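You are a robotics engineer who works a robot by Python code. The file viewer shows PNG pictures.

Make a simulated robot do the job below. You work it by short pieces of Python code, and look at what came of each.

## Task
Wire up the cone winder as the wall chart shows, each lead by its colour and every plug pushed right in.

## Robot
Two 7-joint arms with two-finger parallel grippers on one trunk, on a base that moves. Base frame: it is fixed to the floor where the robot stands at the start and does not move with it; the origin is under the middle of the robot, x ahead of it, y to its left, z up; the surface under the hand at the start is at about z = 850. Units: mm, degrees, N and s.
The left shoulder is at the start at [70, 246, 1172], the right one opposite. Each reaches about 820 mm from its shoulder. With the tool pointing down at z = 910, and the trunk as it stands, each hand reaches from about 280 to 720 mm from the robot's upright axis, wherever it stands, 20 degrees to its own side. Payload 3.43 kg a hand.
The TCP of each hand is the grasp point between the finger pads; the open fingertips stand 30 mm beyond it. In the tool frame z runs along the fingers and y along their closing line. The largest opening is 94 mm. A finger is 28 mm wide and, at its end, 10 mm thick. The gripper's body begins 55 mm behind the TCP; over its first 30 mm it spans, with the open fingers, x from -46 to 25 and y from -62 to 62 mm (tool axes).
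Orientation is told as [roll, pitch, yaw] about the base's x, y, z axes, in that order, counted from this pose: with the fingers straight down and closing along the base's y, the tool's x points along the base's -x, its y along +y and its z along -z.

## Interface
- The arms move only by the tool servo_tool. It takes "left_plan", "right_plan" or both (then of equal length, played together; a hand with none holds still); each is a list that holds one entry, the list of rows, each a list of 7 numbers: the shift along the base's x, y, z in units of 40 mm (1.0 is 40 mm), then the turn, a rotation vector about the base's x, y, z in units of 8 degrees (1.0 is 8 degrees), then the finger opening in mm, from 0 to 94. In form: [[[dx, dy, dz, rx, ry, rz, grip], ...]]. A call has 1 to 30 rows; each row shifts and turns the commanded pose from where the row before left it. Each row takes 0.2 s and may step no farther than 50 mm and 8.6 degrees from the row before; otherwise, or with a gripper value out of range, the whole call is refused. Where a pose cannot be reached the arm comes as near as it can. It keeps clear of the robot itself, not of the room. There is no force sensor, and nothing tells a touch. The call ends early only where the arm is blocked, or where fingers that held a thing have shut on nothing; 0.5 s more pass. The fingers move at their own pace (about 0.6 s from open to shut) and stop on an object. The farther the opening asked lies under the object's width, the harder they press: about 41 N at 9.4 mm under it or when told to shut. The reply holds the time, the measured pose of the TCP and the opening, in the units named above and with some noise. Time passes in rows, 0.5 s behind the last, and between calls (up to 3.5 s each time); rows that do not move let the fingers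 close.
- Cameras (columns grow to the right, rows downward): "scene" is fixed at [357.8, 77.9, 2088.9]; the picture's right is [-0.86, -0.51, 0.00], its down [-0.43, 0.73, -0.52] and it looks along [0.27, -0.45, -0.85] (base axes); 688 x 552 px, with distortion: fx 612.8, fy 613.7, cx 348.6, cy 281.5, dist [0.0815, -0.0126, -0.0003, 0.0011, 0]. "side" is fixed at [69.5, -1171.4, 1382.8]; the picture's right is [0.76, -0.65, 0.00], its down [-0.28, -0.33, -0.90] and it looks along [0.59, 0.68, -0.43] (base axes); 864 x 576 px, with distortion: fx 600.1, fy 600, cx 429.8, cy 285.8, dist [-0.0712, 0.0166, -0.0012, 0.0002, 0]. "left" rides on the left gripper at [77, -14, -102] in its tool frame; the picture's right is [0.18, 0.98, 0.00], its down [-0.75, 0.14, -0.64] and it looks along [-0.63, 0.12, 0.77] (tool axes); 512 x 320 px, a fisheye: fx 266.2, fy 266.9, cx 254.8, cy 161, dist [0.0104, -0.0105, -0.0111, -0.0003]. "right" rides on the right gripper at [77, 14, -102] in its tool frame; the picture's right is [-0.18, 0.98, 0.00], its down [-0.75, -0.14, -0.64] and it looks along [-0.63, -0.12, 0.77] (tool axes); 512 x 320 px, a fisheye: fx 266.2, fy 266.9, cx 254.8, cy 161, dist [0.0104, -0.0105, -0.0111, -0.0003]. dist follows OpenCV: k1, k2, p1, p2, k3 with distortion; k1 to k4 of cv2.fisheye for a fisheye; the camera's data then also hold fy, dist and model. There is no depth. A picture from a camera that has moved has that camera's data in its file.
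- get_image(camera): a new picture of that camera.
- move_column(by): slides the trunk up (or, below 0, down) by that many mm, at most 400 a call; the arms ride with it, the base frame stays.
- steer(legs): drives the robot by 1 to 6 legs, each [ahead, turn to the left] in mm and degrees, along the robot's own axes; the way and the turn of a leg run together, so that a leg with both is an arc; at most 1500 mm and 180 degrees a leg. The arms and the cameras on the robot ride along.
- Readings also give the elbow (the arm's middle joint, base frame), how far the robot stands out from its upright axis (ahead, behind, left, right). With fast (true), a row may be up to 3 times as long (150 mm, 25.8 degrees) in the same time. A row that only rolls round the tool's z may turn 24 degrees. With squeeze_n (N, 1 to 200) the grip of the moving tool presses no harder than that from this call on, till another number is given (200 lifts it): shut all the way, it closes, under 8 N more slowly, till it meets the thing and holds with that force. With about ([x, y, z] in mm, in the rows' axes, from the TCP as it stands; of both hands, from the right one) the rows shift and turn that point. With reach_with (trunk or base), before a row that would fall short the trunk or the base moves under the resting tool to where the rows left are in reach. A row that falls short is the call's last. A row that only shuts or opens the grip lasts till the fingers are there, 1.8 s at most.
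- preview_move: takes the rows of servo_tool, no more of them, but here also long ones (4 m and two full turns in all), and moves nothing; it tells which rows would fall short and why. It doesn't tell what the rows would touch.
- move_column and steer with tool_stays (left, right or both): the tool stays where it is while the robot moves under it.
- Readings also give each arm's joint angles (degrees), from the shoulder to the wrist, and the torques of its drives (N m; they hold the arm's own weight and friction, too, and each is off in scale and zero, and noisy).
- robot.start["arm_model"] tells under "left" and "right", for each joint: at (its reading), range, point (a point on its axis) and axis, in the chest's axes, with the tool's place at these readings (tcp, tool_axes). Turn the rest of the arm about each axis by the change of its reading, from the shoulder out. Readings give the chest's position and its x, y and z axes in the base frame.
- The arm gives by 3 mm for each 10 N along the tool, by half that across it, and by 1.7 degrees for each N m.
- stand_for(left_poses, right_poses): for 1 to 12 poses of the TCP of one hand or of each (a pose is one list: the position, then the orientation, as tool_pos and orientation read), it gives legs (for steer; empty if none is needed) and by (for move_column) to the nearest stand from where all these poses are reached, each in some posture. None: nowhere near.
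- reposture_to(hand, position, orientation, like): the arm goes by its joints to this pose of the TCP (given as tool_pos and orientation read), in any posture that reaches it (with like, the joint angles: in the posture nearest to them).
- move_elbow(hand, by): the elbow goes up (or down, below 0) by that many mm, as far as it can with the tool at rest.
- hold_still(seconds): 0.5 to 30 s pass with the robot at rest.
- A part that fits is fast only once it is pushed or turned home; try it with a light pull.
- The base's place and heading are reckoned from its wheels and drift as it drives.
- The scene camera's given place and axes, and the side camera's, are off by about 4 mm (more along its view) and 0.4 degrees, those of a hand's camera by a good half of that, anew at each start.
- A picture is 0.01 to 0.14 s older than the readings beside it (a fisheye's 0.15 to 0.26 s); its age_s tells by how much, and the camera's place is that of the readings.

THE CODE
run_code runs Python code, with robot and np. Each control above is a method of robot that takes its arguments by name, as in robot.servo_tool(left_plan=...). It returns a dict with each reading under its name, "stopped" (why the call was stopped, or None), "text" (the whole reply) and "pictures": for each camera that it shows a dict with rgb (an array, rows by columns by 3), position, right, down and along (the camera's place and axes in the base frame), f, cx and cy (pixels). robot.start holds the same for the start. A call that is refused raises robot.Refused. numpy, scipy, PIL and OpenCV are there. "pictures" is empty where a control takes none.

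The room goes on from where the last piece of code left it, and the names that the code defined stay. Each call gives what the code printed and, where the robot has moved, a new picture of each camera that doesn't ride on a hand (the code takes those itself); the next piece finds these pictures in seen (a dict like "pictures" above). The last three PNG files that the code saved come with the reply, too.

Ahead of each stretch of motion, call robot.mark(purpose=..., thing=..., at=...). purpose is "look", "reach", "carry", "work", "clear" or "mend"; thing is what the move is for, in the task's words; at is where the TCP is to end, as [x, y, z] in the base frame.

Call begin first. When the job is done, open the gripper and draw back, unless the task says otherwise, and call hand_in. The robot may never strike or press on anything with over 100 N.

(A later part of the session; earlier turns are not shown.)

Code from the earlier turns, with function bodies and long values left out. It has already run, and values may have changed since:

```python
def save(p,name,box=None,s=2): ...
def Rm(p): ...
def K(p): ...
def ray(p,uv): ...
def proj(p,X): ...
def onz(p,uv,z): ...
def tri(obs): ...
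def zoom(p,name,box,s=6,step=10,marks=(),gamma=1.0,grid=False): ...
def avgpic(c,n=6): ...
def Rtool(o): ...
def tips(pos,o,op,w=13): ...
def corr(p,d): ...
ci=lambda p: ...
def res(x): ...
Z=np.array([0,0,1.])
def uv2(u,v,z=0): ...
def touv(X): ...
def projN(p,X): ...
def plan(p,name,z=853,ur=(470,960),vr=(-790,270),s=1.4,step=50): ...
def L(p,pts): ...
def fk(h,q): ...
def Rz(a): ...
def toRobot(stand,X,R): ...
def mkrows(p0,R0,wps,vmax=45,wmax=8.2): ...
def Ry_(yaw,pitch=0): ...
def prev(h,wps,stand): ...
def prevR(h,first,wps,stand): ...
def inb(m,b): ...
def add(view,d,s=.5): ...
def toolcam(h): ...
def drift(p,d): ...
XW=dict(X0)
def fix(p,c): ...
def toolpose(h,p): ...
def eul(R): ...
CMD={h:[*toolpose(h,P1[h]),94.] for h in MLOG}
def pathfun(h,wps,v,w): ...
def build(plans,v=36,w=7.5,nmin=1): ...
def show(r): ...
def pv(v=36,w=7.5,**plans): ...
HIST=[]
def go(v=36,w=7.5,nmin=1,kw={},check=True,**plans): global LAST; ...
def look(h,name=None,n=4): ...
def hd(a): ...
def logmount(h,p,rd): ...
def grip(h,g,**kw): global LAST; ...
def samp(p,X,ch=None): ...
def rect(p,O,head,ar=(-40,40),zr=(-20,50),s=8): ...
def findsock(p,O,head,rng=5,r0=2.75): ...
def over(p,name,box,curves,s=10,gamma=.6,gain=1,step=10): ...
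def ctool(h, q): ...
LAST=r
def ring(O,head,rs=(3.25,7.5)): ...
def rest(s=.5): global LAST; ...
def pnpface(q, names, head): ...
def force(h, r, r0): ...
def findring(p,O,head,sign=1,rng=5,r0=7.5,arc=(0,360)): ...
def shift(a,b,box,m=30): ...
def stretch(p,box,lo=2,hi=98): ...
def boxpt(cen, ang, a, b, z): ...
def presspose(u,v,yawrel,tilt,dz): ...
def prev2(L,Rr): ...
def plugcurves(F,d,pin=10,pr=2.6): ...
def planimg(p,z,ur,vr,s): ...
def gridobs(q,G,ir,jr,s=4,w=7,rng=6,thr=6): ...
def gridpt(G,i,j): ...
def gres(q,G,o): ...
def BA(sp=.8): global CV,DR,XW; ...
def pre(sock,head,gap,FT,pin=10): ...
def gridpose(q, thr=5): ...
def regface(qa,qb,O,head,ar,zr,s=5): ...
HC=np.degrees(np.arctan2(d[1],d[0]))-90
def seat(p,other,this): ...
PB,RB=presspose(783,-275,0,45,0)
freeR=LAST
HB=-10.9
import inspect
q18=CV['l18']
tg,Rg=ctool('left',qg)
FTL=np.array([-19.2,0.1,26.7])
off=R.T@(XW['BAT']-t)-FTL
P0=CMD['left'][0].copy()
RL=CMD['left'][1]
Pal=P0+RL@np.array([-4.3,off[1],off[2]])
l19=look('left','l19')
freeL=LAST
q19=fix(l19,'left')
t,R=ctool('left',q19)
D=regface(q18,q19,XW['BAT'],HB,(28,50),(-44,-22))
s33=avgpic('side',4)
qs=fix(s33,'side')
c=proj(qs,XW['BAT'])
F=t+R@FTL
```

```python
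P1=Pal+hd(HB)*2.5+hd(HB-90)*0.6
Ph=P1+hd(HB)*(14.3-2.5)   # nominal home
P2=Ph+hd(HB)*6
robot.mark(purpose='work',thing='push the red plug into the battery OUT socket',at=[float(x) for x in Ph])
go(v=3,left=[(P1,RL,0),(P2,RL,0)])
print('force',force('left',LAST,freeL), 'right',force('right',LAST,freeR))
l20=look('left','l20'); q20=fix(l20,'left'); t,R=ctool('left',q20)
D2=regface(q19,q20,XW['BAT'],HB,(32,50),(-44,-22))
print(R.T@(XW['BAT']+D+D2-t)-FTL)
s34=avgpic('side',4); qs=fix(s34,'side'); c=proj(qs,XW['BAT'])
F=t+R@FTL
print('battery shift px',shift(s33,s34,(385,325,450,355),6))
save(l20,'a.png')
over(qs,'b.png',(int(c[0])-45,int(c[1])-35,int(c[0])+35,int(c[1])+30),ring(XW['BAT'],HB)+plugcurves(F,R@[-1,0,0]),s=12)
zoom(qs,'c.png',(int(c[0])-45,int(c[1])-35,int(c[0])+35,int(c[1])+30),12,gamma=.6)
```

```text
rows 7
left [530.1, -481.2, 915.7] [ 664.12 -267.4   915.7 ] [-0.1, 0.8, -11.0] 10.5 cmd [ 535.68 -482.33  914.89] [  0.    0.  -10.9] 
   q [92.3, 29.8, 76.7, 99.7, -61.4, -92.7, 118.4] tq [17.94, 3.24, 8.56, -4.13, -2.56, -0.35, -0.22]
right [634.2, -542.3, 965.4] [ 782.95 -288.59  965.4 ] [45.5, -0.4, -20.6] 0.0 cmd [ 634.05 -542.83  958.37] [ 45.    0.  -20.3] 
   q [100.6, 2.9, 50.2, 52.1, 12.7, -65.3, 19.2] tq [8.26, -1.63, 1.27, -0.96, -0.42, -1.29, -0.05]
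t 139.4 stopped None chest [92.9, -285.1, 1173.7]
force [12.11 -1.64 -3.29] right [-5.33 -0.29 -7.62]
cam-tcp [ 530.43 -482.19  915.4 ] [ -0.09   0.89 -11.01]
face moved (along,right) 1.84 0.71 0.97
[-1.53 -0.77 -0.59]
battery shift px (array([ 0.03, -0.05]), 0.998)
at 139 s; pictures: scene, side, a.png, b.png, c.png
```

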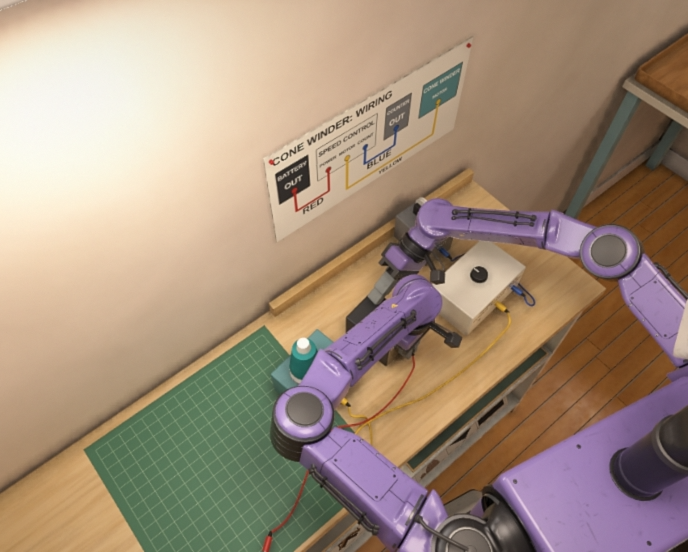

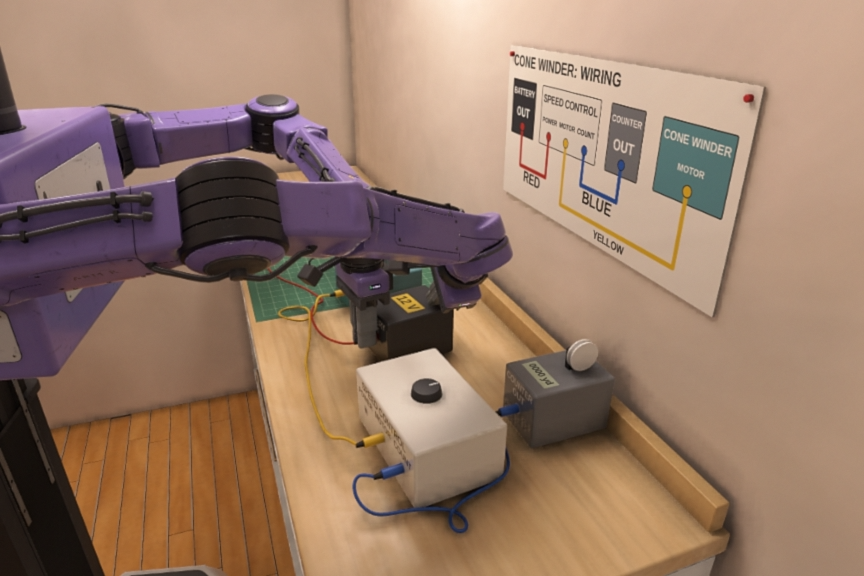

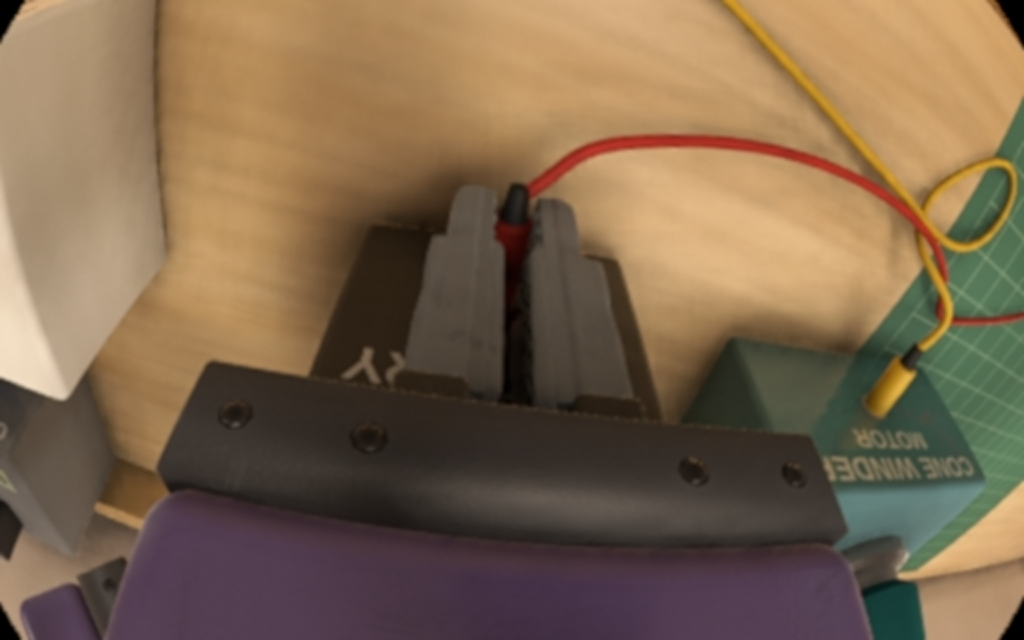

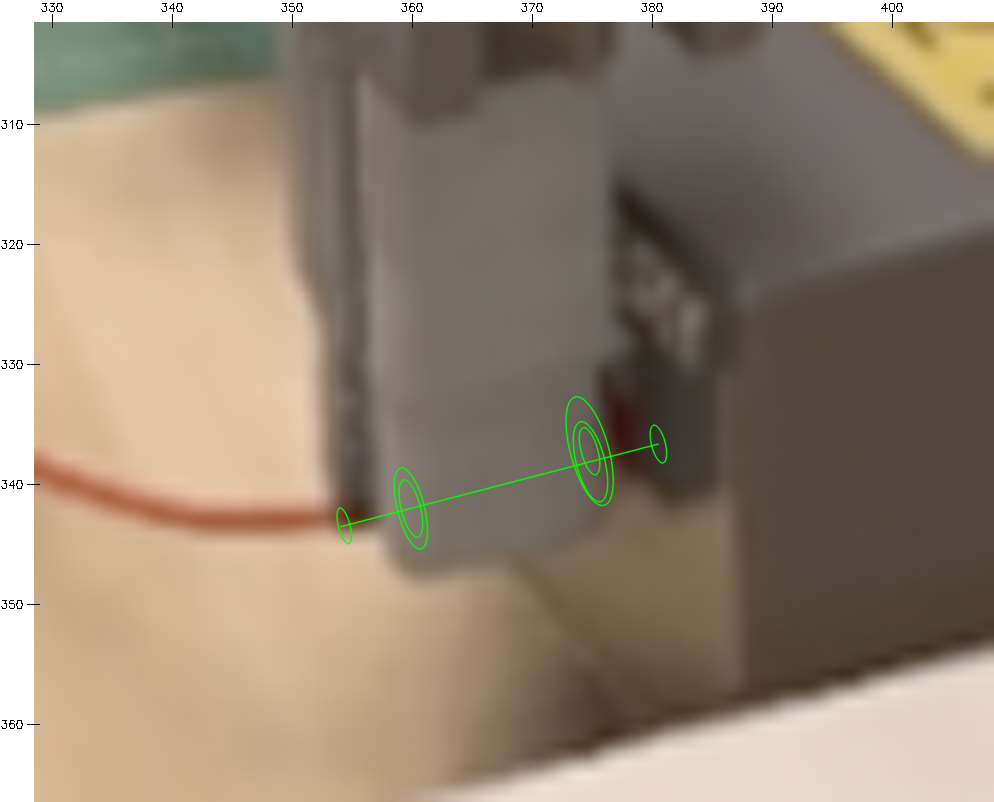

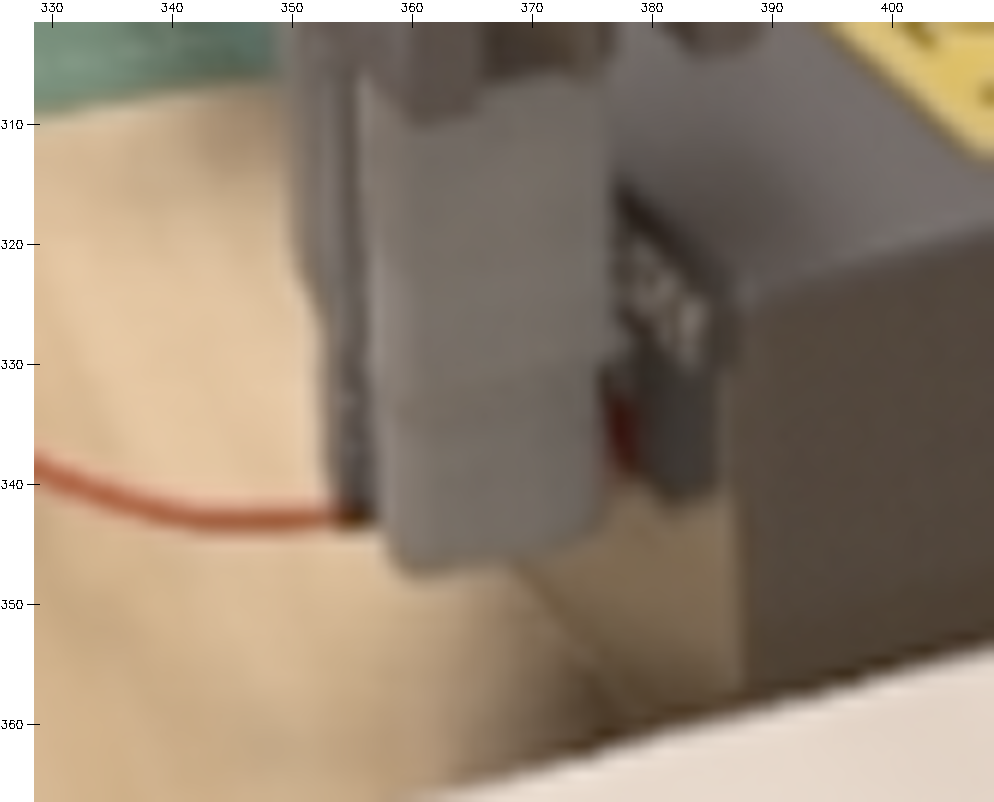

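```python
P3=Ph-hd(HB)*1.5
robot.mark(purpose='work',thing='light pull on the red plug in the battery',at=[float(x) for x in P3])
go(v=4,left=[(P3,RL,0)])
print('force',force('left',LAST,freeL), 'right',force('right',LAST,freeR))
l21=look('left','l21'); q21=fix(l21,'left'); t,R=ctool('left',q21)
D3=regface(q19,q21,XW['BAT'],HB,(32,50),(-44,-22))
print(R.T@(XW['BAT']+D+D3-t)-FTL)
s35=avgpic('side',4); qs=fix(s35,'side'); c=proj(qs,XW['BAT'])
print('battery shift px',shift(s33,s35,(385,325,450,355),6),'finger',shift(s34,s35,(352,336,368,352),4))
save(l21,'a.png')
zoom(qs,'c.png',(int(c[0])-45,int(c[1])-35,int(c[0])+35,int(c[1])+30),12,gamma=.6)
c35=avgpic('scene',4); qc=fix(c35,'scene')
plan(qc,'b.png',855,(470,760),(-200,300),2.2,20)
```

```text
rows 2
left [529.8, -481.2, 915.5] [ 663.84 -267.51  915.5 ] [0.0, 0.1, -10.7] 10.5 cmd [ 528.32 -480.91  914.89] [  0.    0.  -10.9] 
   q [92.7, 29.8, 76.3, 100.4, -62.1, -92.5, 119.2] tq [16.16, -0.82, 8.25, 0.38, 0.25, 0.62, -0.15]
right [634.3, -542.4, 965.4] [ 783.08 -288.65  965.4 ] [45.4, -0.3, -20.7] 0.0 cmd [ 634.05 -542.83  958.37] [ 45.    0.  -20.3] 
   q [100.8, 3.1, 50.2, 52.5, 12.7, -65.2, 19.3] tq [8.67, -0.17, 0.92, -1.63, -0.6, -0.59, -0.11]
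t 140.2 stopped None chest [95.0, -284.7, 1172.8]
force [-0.96 -2.52 -0.73] right [-1.44 -0.17 -8.98]
cam-tcp [ 531.21 -482.17  914.73] [  0.02   0.13 -10.79]
face moved (along,right) 1.29 0.2 0.979
[ 0.13 -0.56 -0.99]
battery shift px (array([ 0.03, -0.05]), 0.998) finger (array([0.15, 0.22]), 0.996)
at 140 s; pictures: scene, side, a.png, c.png, b.png
```

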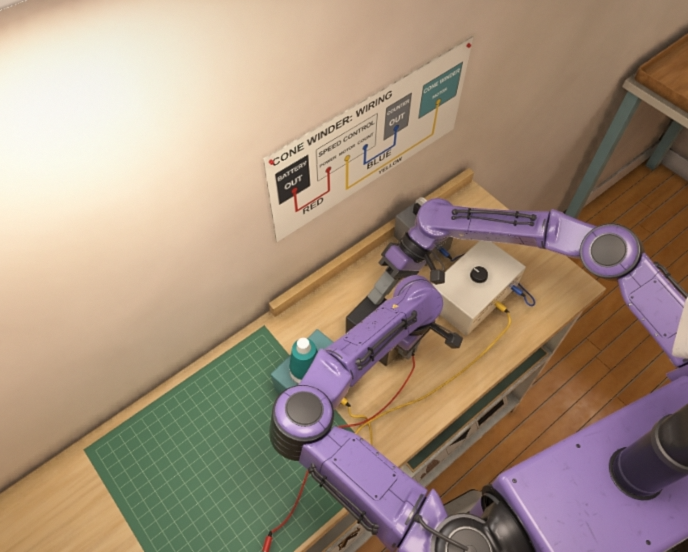

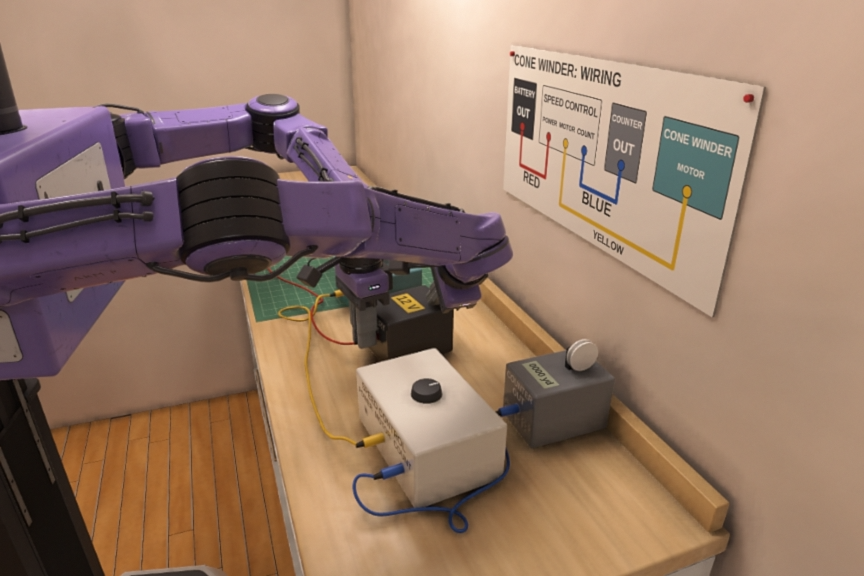

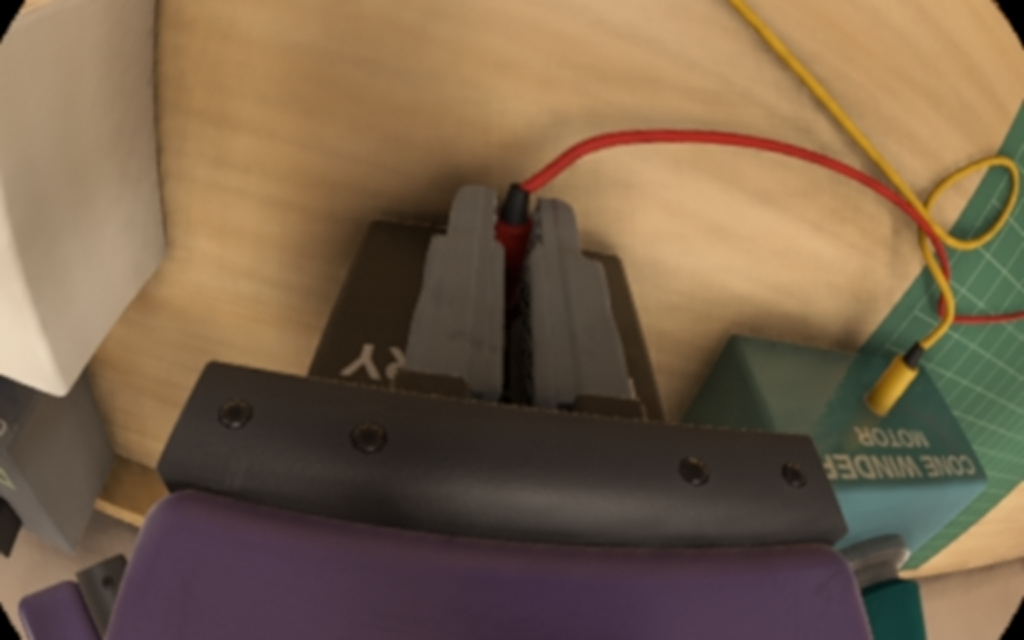

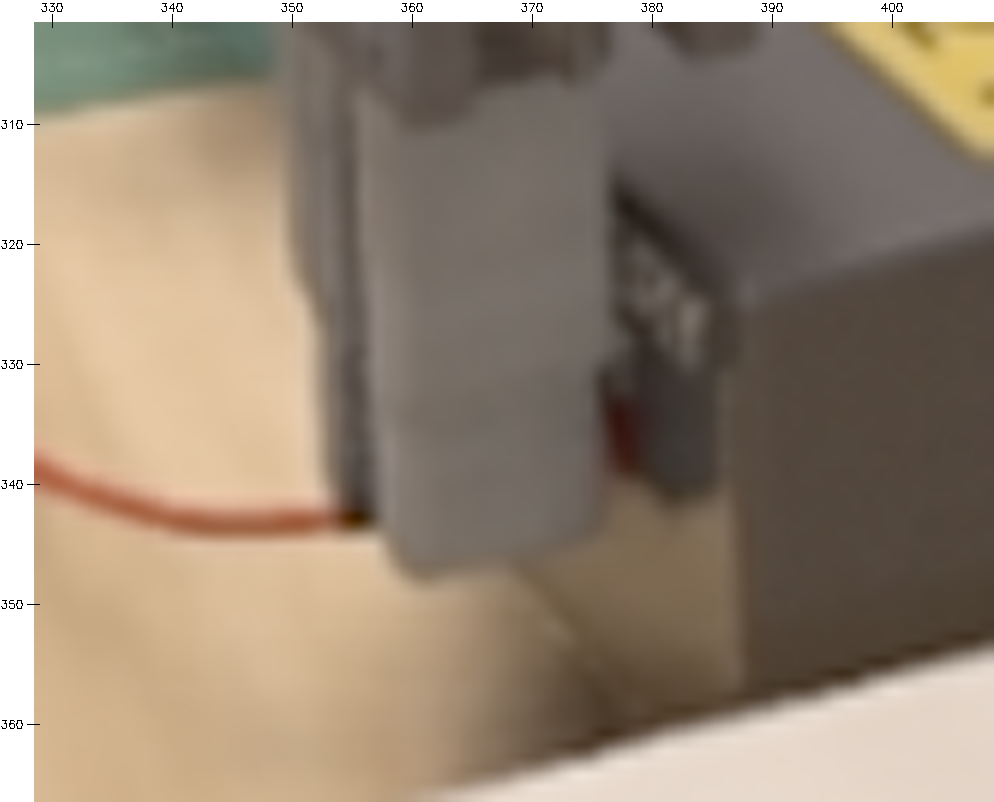

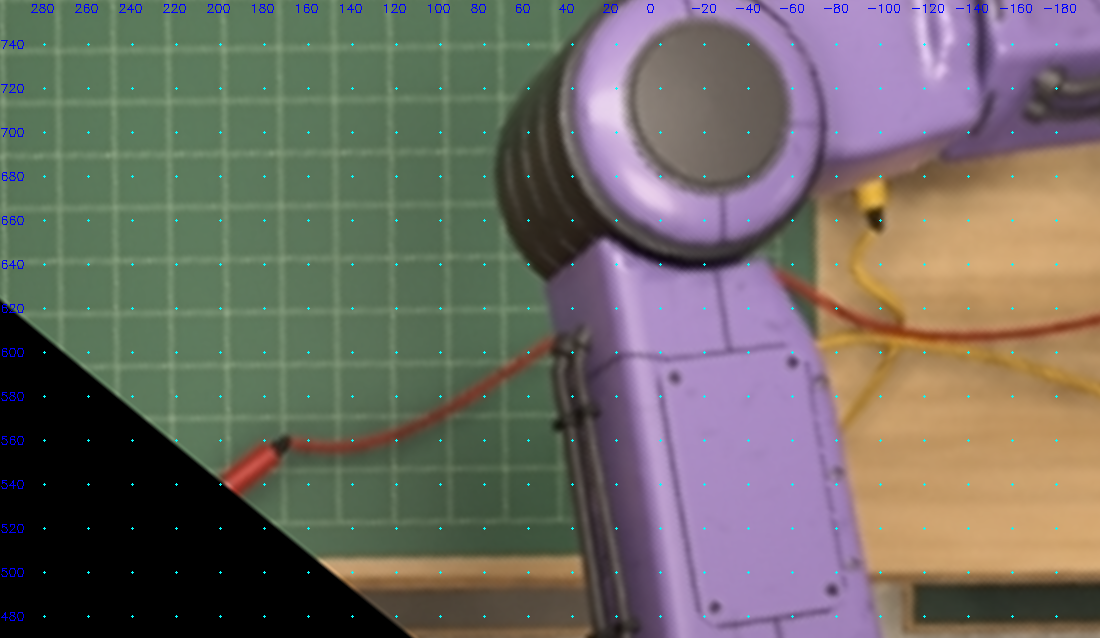

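```python
print([j['range'] for j in robot.start['arm_model']['left']['joints']] if 'joints' in robot.start['arm_model']['left'] else robot.start['arm_model']['left'].keys())
plan(qc,'a.png',855,(510,590),(140,230),10,10)
qs=fix(s35,'side'); c=proj(qs,uv2(545,187,855)); print(c)
zoom(qs,'b.png',(int(c[0])-45,int(c[1])-35,int(c[0])+45,int(c[1])+30),10,gamma=.7)
```

```text
dict_keys(['at', 'range', 'point', 'axis', 'slides', 'tcp', 'tool_axes'])
[260.64 262.26]
at 140 s; pictures: a.png, b.png
```

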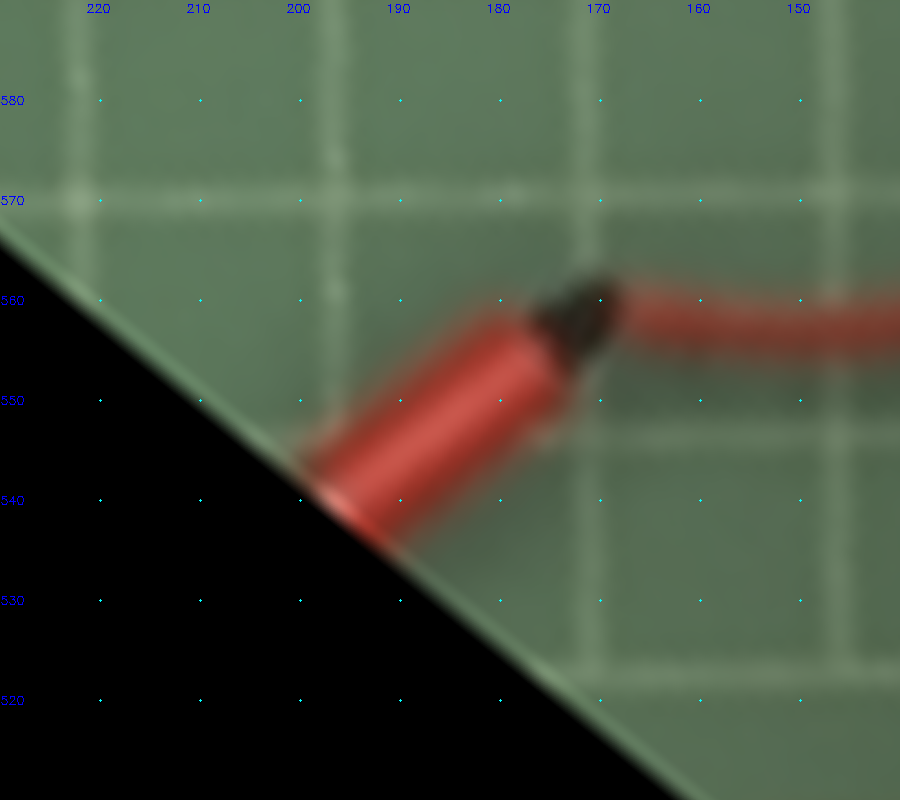

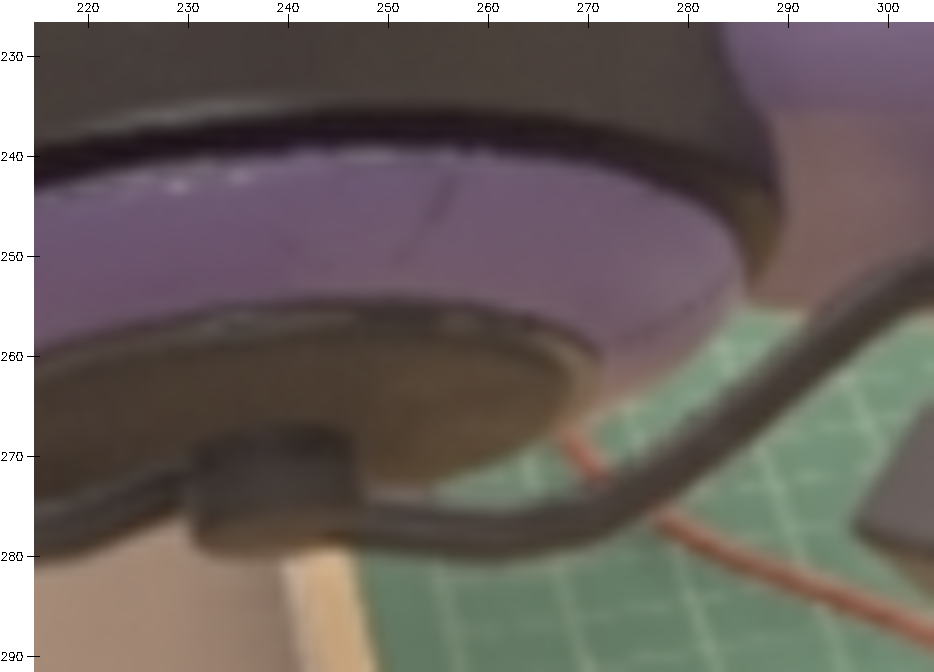

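```python
print(robot.start['arm_model']['left']['range'])
HR2=107.8; SR2=uv2(538.8,195.7,855)
Phov=SR2-19.5*hd(HR2); Phov[2]=922
Pl=P3-hd(HB)*5+Z*50
print(Phov,touv(Pl))
PC,RC=presspose(728,-570,0,45,0)
Lw=[(Pl,RL,30),(uv2(600,-130,990),Ry_(30),30),(uv2(560,90,985),Ry_(85),30),(Phov+Z*25,Ry_(HR2),30),(Phov,Ry_(HR2),30)]
print(robot.preview_move(left_plan=[mkrows(CMD['left'][0],CMD['left'][1],Lw,1000,170)])['text'])
Pg=Phov.copy();Pg[2]=880.5
Pside=pre(XW['POWER3'],HC,10,FTL)+36*hd(HC+90)
Lw2=Lw+[(Pg,Ry_(HR2),30),(Pg+Z*60,Ry_(HR2),0),(uv2(580,-100,1000),Ry_(50),0),(uv2(575,-340,980),Ry_(0),0),(Pside,Ry_(HC),0),(pre(XW['POWER3'],HC,-16,FTL),Ry_(HC),0)]
print(robot.preview_move(left_plan=[mkrows(CMD['left'][0],CMD['left'][1],Lw2,1000,170)])['text'])
print(touv(Pside),touv(PC),touv(PB))
for r in HIST[-14:]: print(r.get('time'),np.round(touv(np.array(r['left_tool_pos']))),r['left_orientation'],r['left_joint angles'],r.get('left_elbow'))
```

```text
[[-66.0, 170.0], [-23.0, 147.0], [-147.0, 147.0], [2.0, 144.0], [-164.0, 164.0], [-164.0, 164.0], [-172.0, 172.0]]
[579.19 -21.95 922.  ] [ 657.42 -268.57  964.89]
every row is in reach
left hand would fall short: row 8, 9, 10, 11 (row 8: the arm would meet the robot's body; short by 41.0 mm and 8.0 degrees; the last pose is in reach with the trunk moved by 50.0 mm; with reach_with the robot looks for a place from which the rows are in reach)
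[ 579.58 -409.59  915.69] [ 728.   -584.14  961.87] [ 783.   -289.14  961.87]
None [ 611. -503.  914.] [0.0, 0.7, -14.2] [94.7, -20.2, 68.3, 52.5, -44.9, -88.9, 113.4] [442.4, -359.5, 1183.6]
None [ 611. -503.  913.] [-0.1, 0.1, -14.0] [95.2, -20.0, 68.0, 53.5, -45.3, -88.3, 113.9] [441.3, -361.1, 1188.0]
None [ 611. -503.  913.] [-0.1, 0.0, -14.1] [95.3, -20.1, 68.0, 53.5, -45.3, -88.2, 114.0] [441.3, -361.1, 1188.0]
None [ 610. -503.  913.] [-0.1, 0.0, -14.1] [95.3, -20.1, 67.9, 53.7, -45.4, -88.1, 114.1] [441.3, -361.1, 1188.0]
None [663.  21. 922.] [0.0, 0.0, 177.7] [88.3, 83.2, 81.5, 121.1, -65.9, -97.5, -82.1] [489.8, 92.9, 1161.0]
None [663.  21. 922.] [0.0, 0.0, 177.7] [88.3, 83.3, 81.5, 121.1, -65.8, -97.5, -82.1] [489.8, 92.9, 1161.0]
None [658.  22. 882.] [0.3, -0.1, 179.8] [85.0, 82.1, 77.8, 119.7, -72.7, -89.7, -82.7] [492.7, 85.7, 1160.7]
None [659.  22. 882.] [0.3, 0.2, 179.8] [85.1, 82.2, 77.8, 119.8, -73.0, -89.6, -82.7] [493.8, 87.9, 1159.6]
None [659.  22. 882.] [0.3, 0.2, 179.8] [85.1, 82.2, 77.8, 119.8, -73.0, -89.6, -82.7] [493.8, 87.9, 1159.6]
None [ 639. -233.  917.] [-0.3, 0.1, -11.0] [94.7, 37.1, 74.4, 110.5, -63.7, -91.3, 121.3] [576.5, -120.1, 1184.7]
None [ 640. -234.  917.] [-0.3, 0.1, -11.0] [94.6, 37.1, 74.4, 110.4, -63.7, -91.3, 121.2] [579.3, -116.0, 1183.8]
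None [ 652. -269.  915.] [-0.3, 0.1, -11.0] [92.6, 30.0, 75.9, 103.0, -63.3, -91.7, 121.3] [575.0, -153.8, 1181.1]
None [ 664. -267.  916.] [-0.1, 0.8, -11.0] [92.3, 29.8, 76.7, 99.7, -61.4, -92.7, 118.4] [574.8, -154.9, 1178.1]
None [ 664. -268.  916.] [0.0, 0.1, -10.7] [92.7, 29.8, 76.3, 100.4, -62.1, -92.5, 119.2] [574.2, -158.6, 1176.5]
at 140 s; pictures: scene, side
```

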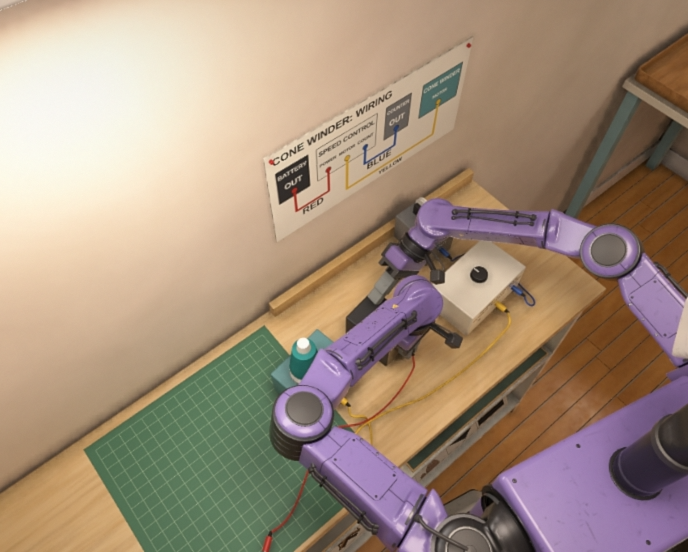

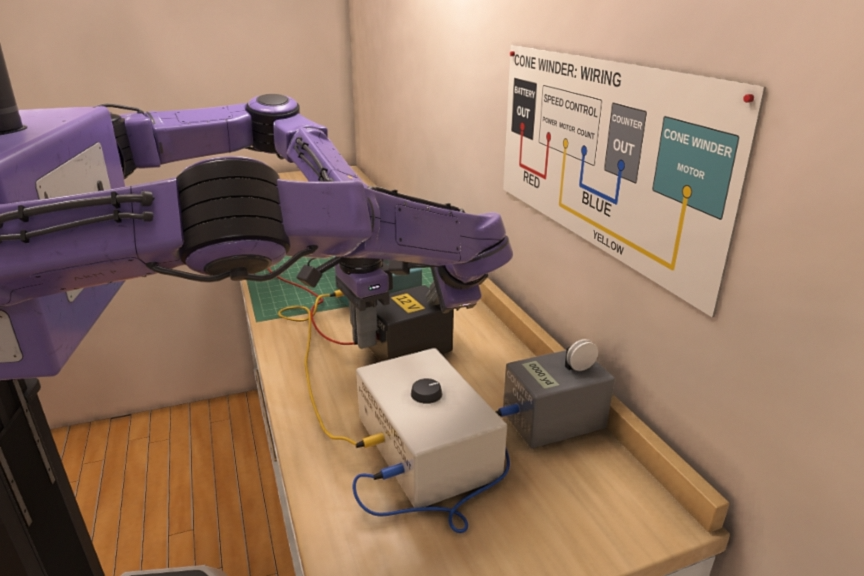

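```python
Lw=[(Pl,RL,30),(uv2(630,-130,985),Ry_(15),30),(uv2(590,80,980),Ry_(70),30),(Phov+Z*20,Ry_(HR2-3),30),(Phov,Ry_(HR2),30)]
print(pv(left=Lw))
for mid in [[(uv2(590,80,975),Ry_(65),0),(uv2(615,-120,985),Ry_(15),0),(uv2(590,-330,970),Ry_(-10),0)],
            [(uv2(590,80,985),Ry_(65),0),(uv2(600,-120,1000),Ry_(15),0),(uv2(585,-330,980),Ry_(-10),0)],
            [(uv2(600,80,985),Ry_(70),0),(uv2(620,-120,1000),Ry_(25),0),(uv2(595,-330,980),Ry_(-10),0)]]:
    Lw2=Lw+[(Pg,Ry_(HR2),30),(Pg+Z*40,Ry_(HR2-3),0)]+mid+[(Pside,Ry_(HC),0),(pre(XW['POWER3'],HC,-16,FTL),Ry_(HC),0)]
    print(robot.preview_move(left_plan=[mkrows(CMD['left'][0],CMD['left'][1],Lw2,1000,170)])['text'])
for dy in (5,10,20):
    Lw2=Lw+[(Pg,Ry_(HR2+dy),30)]
    print(dy,robot.preview_move(left_plan=[mkrows(CMD['left'][0],CMD['left'][1],Lw2,1000,170)])['text'])
Rw=[(PB+Z*45,RB,0),(uv2(760,-440,1025),RB,0),(PC+Z*50,RC,0),(PC+Z*30,RC,0)]
print(pv(left=Lw,right=Rw))
```

```text
every row is in reach
left hand would fall short: row 12 (row 12: the arm would meet the other arm; short by 14.0 mm and 0.0 degrees; the last pose is in reach with the trunk moved by 50.0 mm; with reach_with the robot looks for a place from which the rows are in reach)
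left hand would fall short: row 12 (row 12: the arm would meet the other arm; short by 14.0 mm and 0.0 degrees; the last pose is in reach with the trunk moved by 50.0 mm; with reach_with the robot looks for a place from which the rows are in reach)
left hand would fall short: row 12 (row 12: the arm would meet the other arm; short by 14.0 mm and 0.0 degrees; the last pose is in reach with the trunk moved by 50.0 mm; with reach_with the robot looks for a place from which the rows are in reach)
5 every row is in reach
10 every row is in reach
20 every row is in reach
every row is in reach
at 140 s; pictures: scene, side
```

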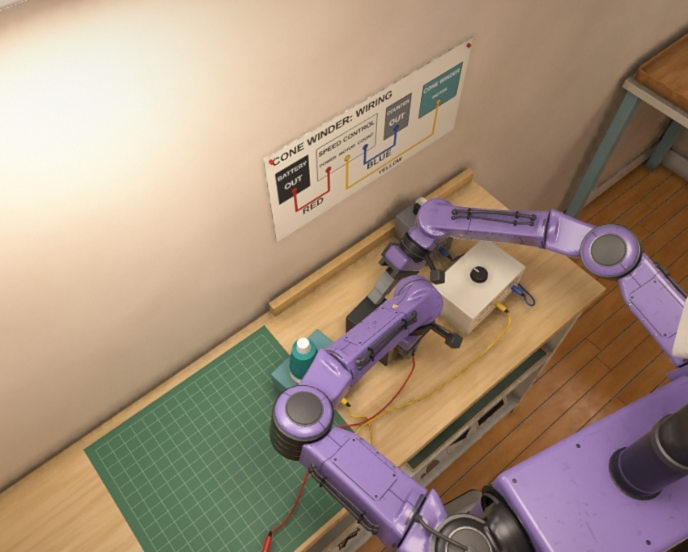

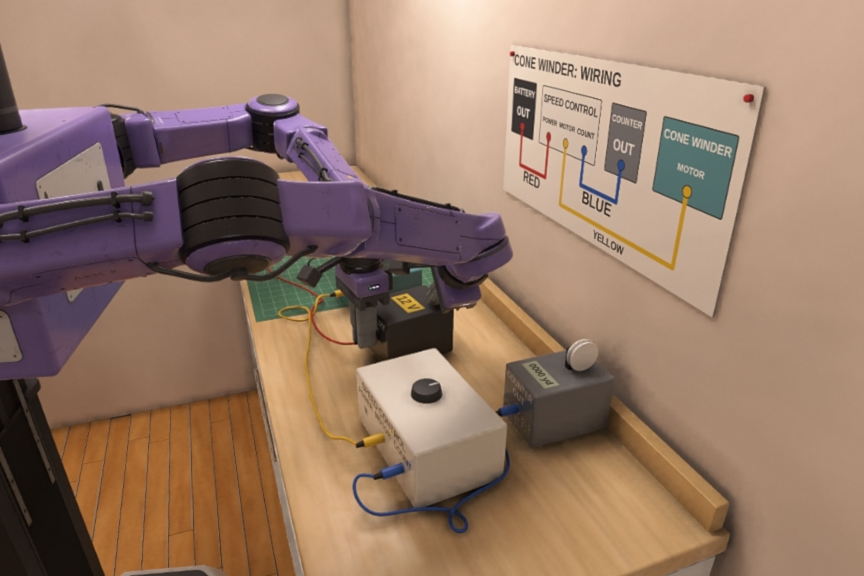

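```python
Lw=[(uv2(620,-130,990),Ry_(15),30),(uv2(585,80,980),Ry_(70),30),(Phov+Z*20,Ry_(HR2-3),30),(Phov,Ry_(HR2),30)]
Rw=[(uv2(760,-440,1030),RB,0),(PC+Z*50,RC,0),(PC+Z*30,RC,0)]
print(pv(left=[(Pl,RL,30)]+Lw,right=[(PB+Z*45,RB,0)]+Rw))
robot.mark(purpose='clear',thing='red plug in the battery',at=[float(x) for x in Pl])
grip('left',30)
go(v=25,left=[(Pl,RL,30)],right=[(PB+Z*45,RB,0)])
l22=look('left','l22'); q22=fix(l22,'left')
save(l22,'a.png')
s36=avgpic('side',4); qs=fix(s36,'side'); c=proj(qs,XW['BAT'])
over(qs,'b.png',(int(c[0])-45,int(c[1])-35,int(c[0])+35,int(c[1])+30),plugcurves(XW['BAT'],hd(HB))[:4],s=12)
c=proj(q22,XW['BAT']-15*hd(HB))
over(q22,'c.png',(int(c[0])-45,int(c[1])-40,int(c[0])+45,int(c[1])+40),plugcurves(XW['BAT'],hd(HB))[:4],s=10)
```

```text
every row is in reach
left [529.0, -482.4, 915.3] [ 663.51 -268.91  915.3 ] [0.0, 0.0, -10.7] 30.6 cmd [ 528.32 -480.91  914.89] [  0.    0.  -10.9] 
   q [92.8, 29.6, 76.3, 100.4, -62.1, -92.4, 119.5] tq [15.39, 0.53, 7.58, -0.69, -0.06, 0.09, -0.11]
right [634.2, -542.4, 965.3] [ 782.99 -288.68  965.3 ] [45.5, -0.2, -20.6] 0.0 cmd [ 634.05 -542.83  958.37] [ 45.    0.  -20.3] 
   q [100.7, 3.0, 50.3, 52.3, 12.7, -65.3, 19.2] tq [8.66, 0.11, 0.77, -1.39, -0.65, -0.75, -0.13]
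t 140.7 stopped None chest [94.7, -285.0, 1172.8]
rows 3
left [523.6, -480.3, 965.6] [ 657.71 -268.81  965.6 ] [0.0, 0.1, -10.7] 30.6 cmd [ 523.41 -479.97  964.89] [  0.    0.  -10.9] 
   q [98.3, 30.4, 78.2, 102.9, -54.9, -97.2, 122.3] tq [15.94, 1.01, 7.4, -0.9, -0.04, 0.1, -0.06]
right [634.5, -542.6, 1005.7] [ 783.34 -288.77 1005.7 ] [44.9, -0.1, -20.4] 0.0 cmd [ 634.05 -542.83 1006.87] [ 45.    0.  -20.3] 
   q [105.8, 3.8, 50.6, 54.5, 13.7, -67.9, 23.3] tq [13.48, 1.3, 4.18, -3.77, 0.58, 0.15, -0.03]
t 142.8 stopped None chest [95.9, -286.0, 1172.1]
cam-tcp [ 523.71 -482.06  964.93] [ -0.04   0.12 -10.78]
at 143 s; pictures: scene, side, a.png, b.png, c.png
```

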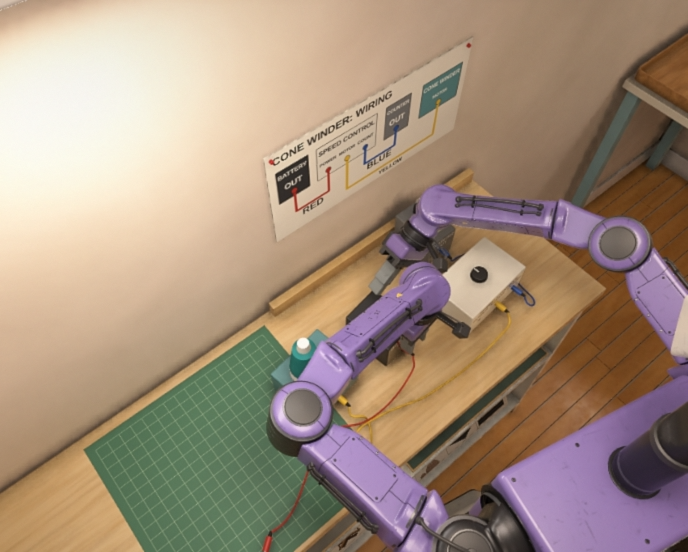

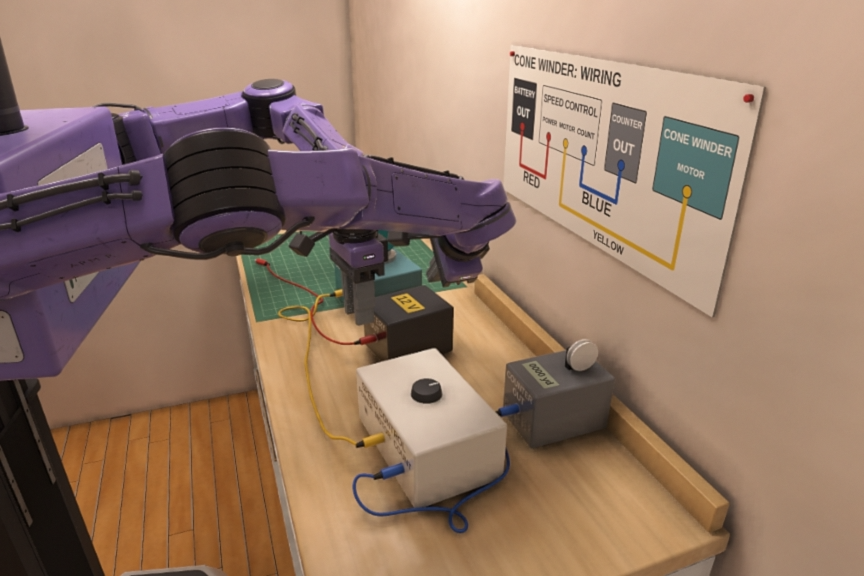

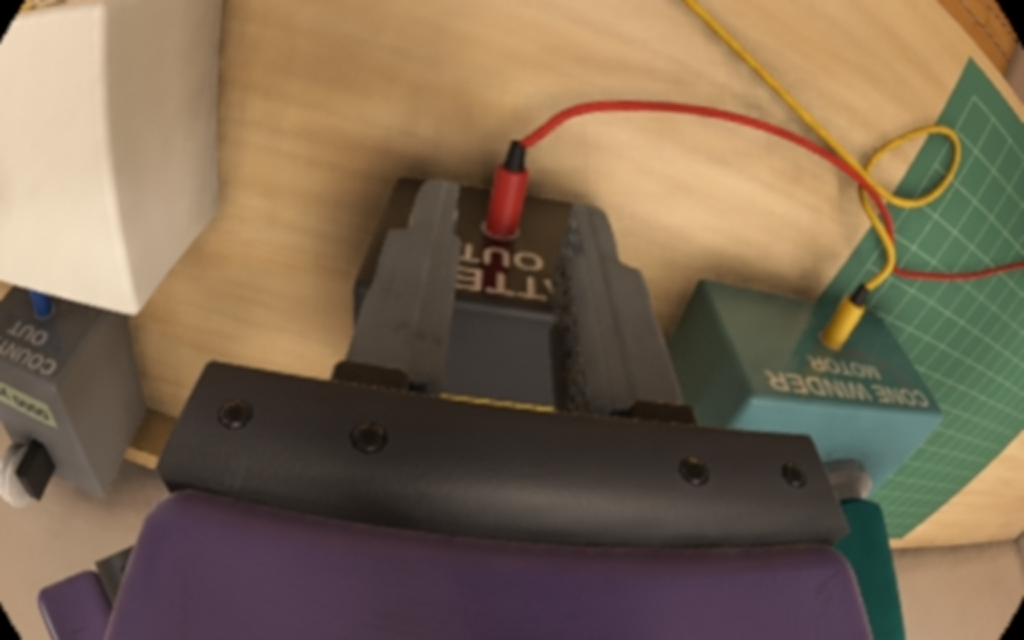

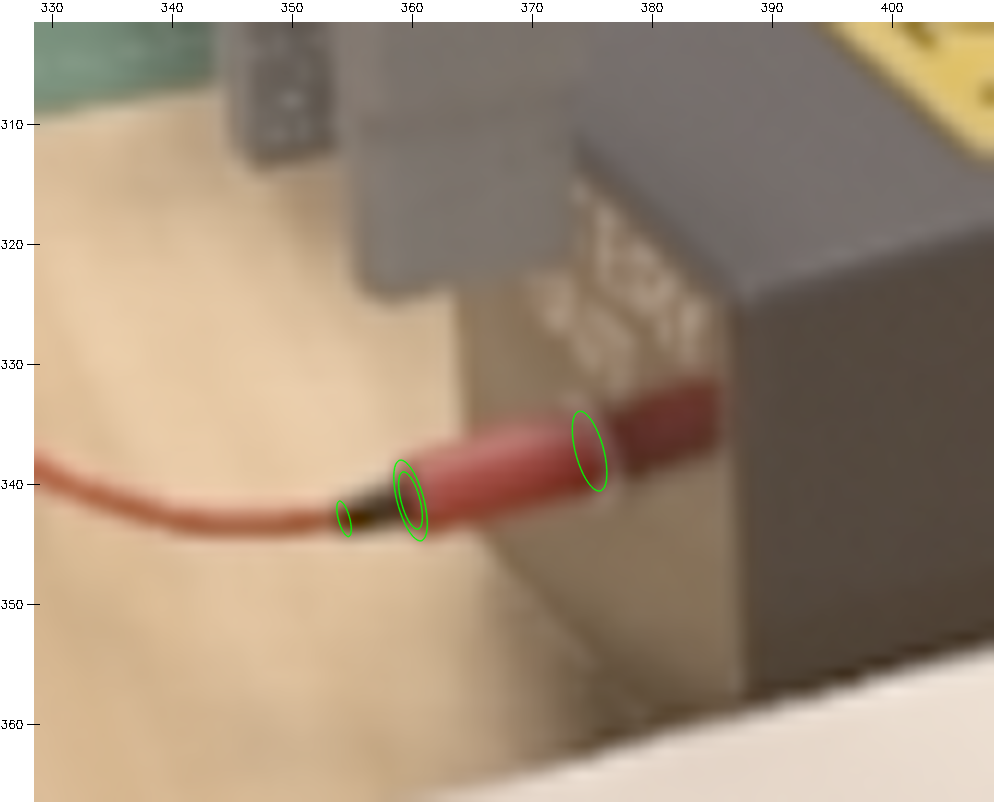

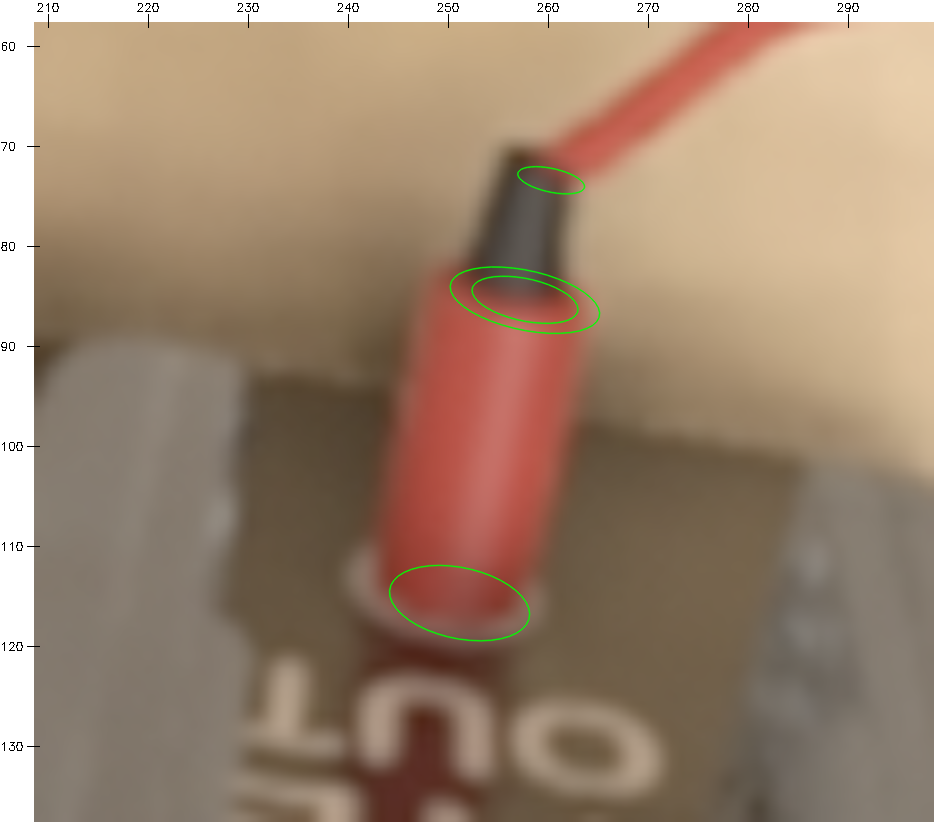

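```python
robot.mark(purpose='reach',thing='second red plug',at=[float(x) for x in Pg])
go(left=Lw,right=Rw)
freeR=LAST
l23=look('left','l23'); q23=fix(l23,'left')
save(l23,'a.png')
qg23,g,o=gridpose(q23); tg,Rg=ctool('left',qg23); print('grid',tg,eul(Rg))
c=proj(qg23,SR2-13*hd(HR2))
over(qg23,'b.png',(int(c[0])-45,int(c[1])-40,int(c[0])+45,int(c[1])+40),plugcurves(SR2,hd(HR2)),s=10)
plan(qg23,'c.png',855,(510,590),(140,230),10,10)
```

```text
rows 17
left [578.9, -22.5, 922.8] [550.75 179.74 922.8 ] [-0.2, 0.1, 107.5] 30.6 cmd [579.19 -21.95 922.  ] [  0.    0.  107.8] 
   q [59.0, 122.6, 99.8, 131.7, -66.7, -78.7, 172.5] tq [1.79, 7.04, 6.18, -0.54, -0.09, 0.14, -0.11]
right [480.8, -798.0, 991.7] [ 727.79 -581.63  991.7 ] [44.9, -0.1, -20.4] 0.0 cmd [ 480.12 -800.43  991.87] [ 45.    0.  -20.3] 
   q [107.6, 36.4, 45.4, 59.7, 14.5, -90.5, 12.3] tq [12.64, -2.4, 4.49, -3.17, 0.58, 0.1, -0.05]
t 146.8 stopped None chest [95.7, -285.7, 1172.1]
cam-tcp [578.28 -23.53 921.54] [ -0.19   0.08 107.56]
grid 48 [-1.31 -0.5  -2.32  0.09  0.1  -0.1 ] 0.08
grid [580.42 -24.34 923.12] [ -0.18  -0.01 107.42]
at 147 s; pictures: scene, side, a.png, b.png, c.png
```

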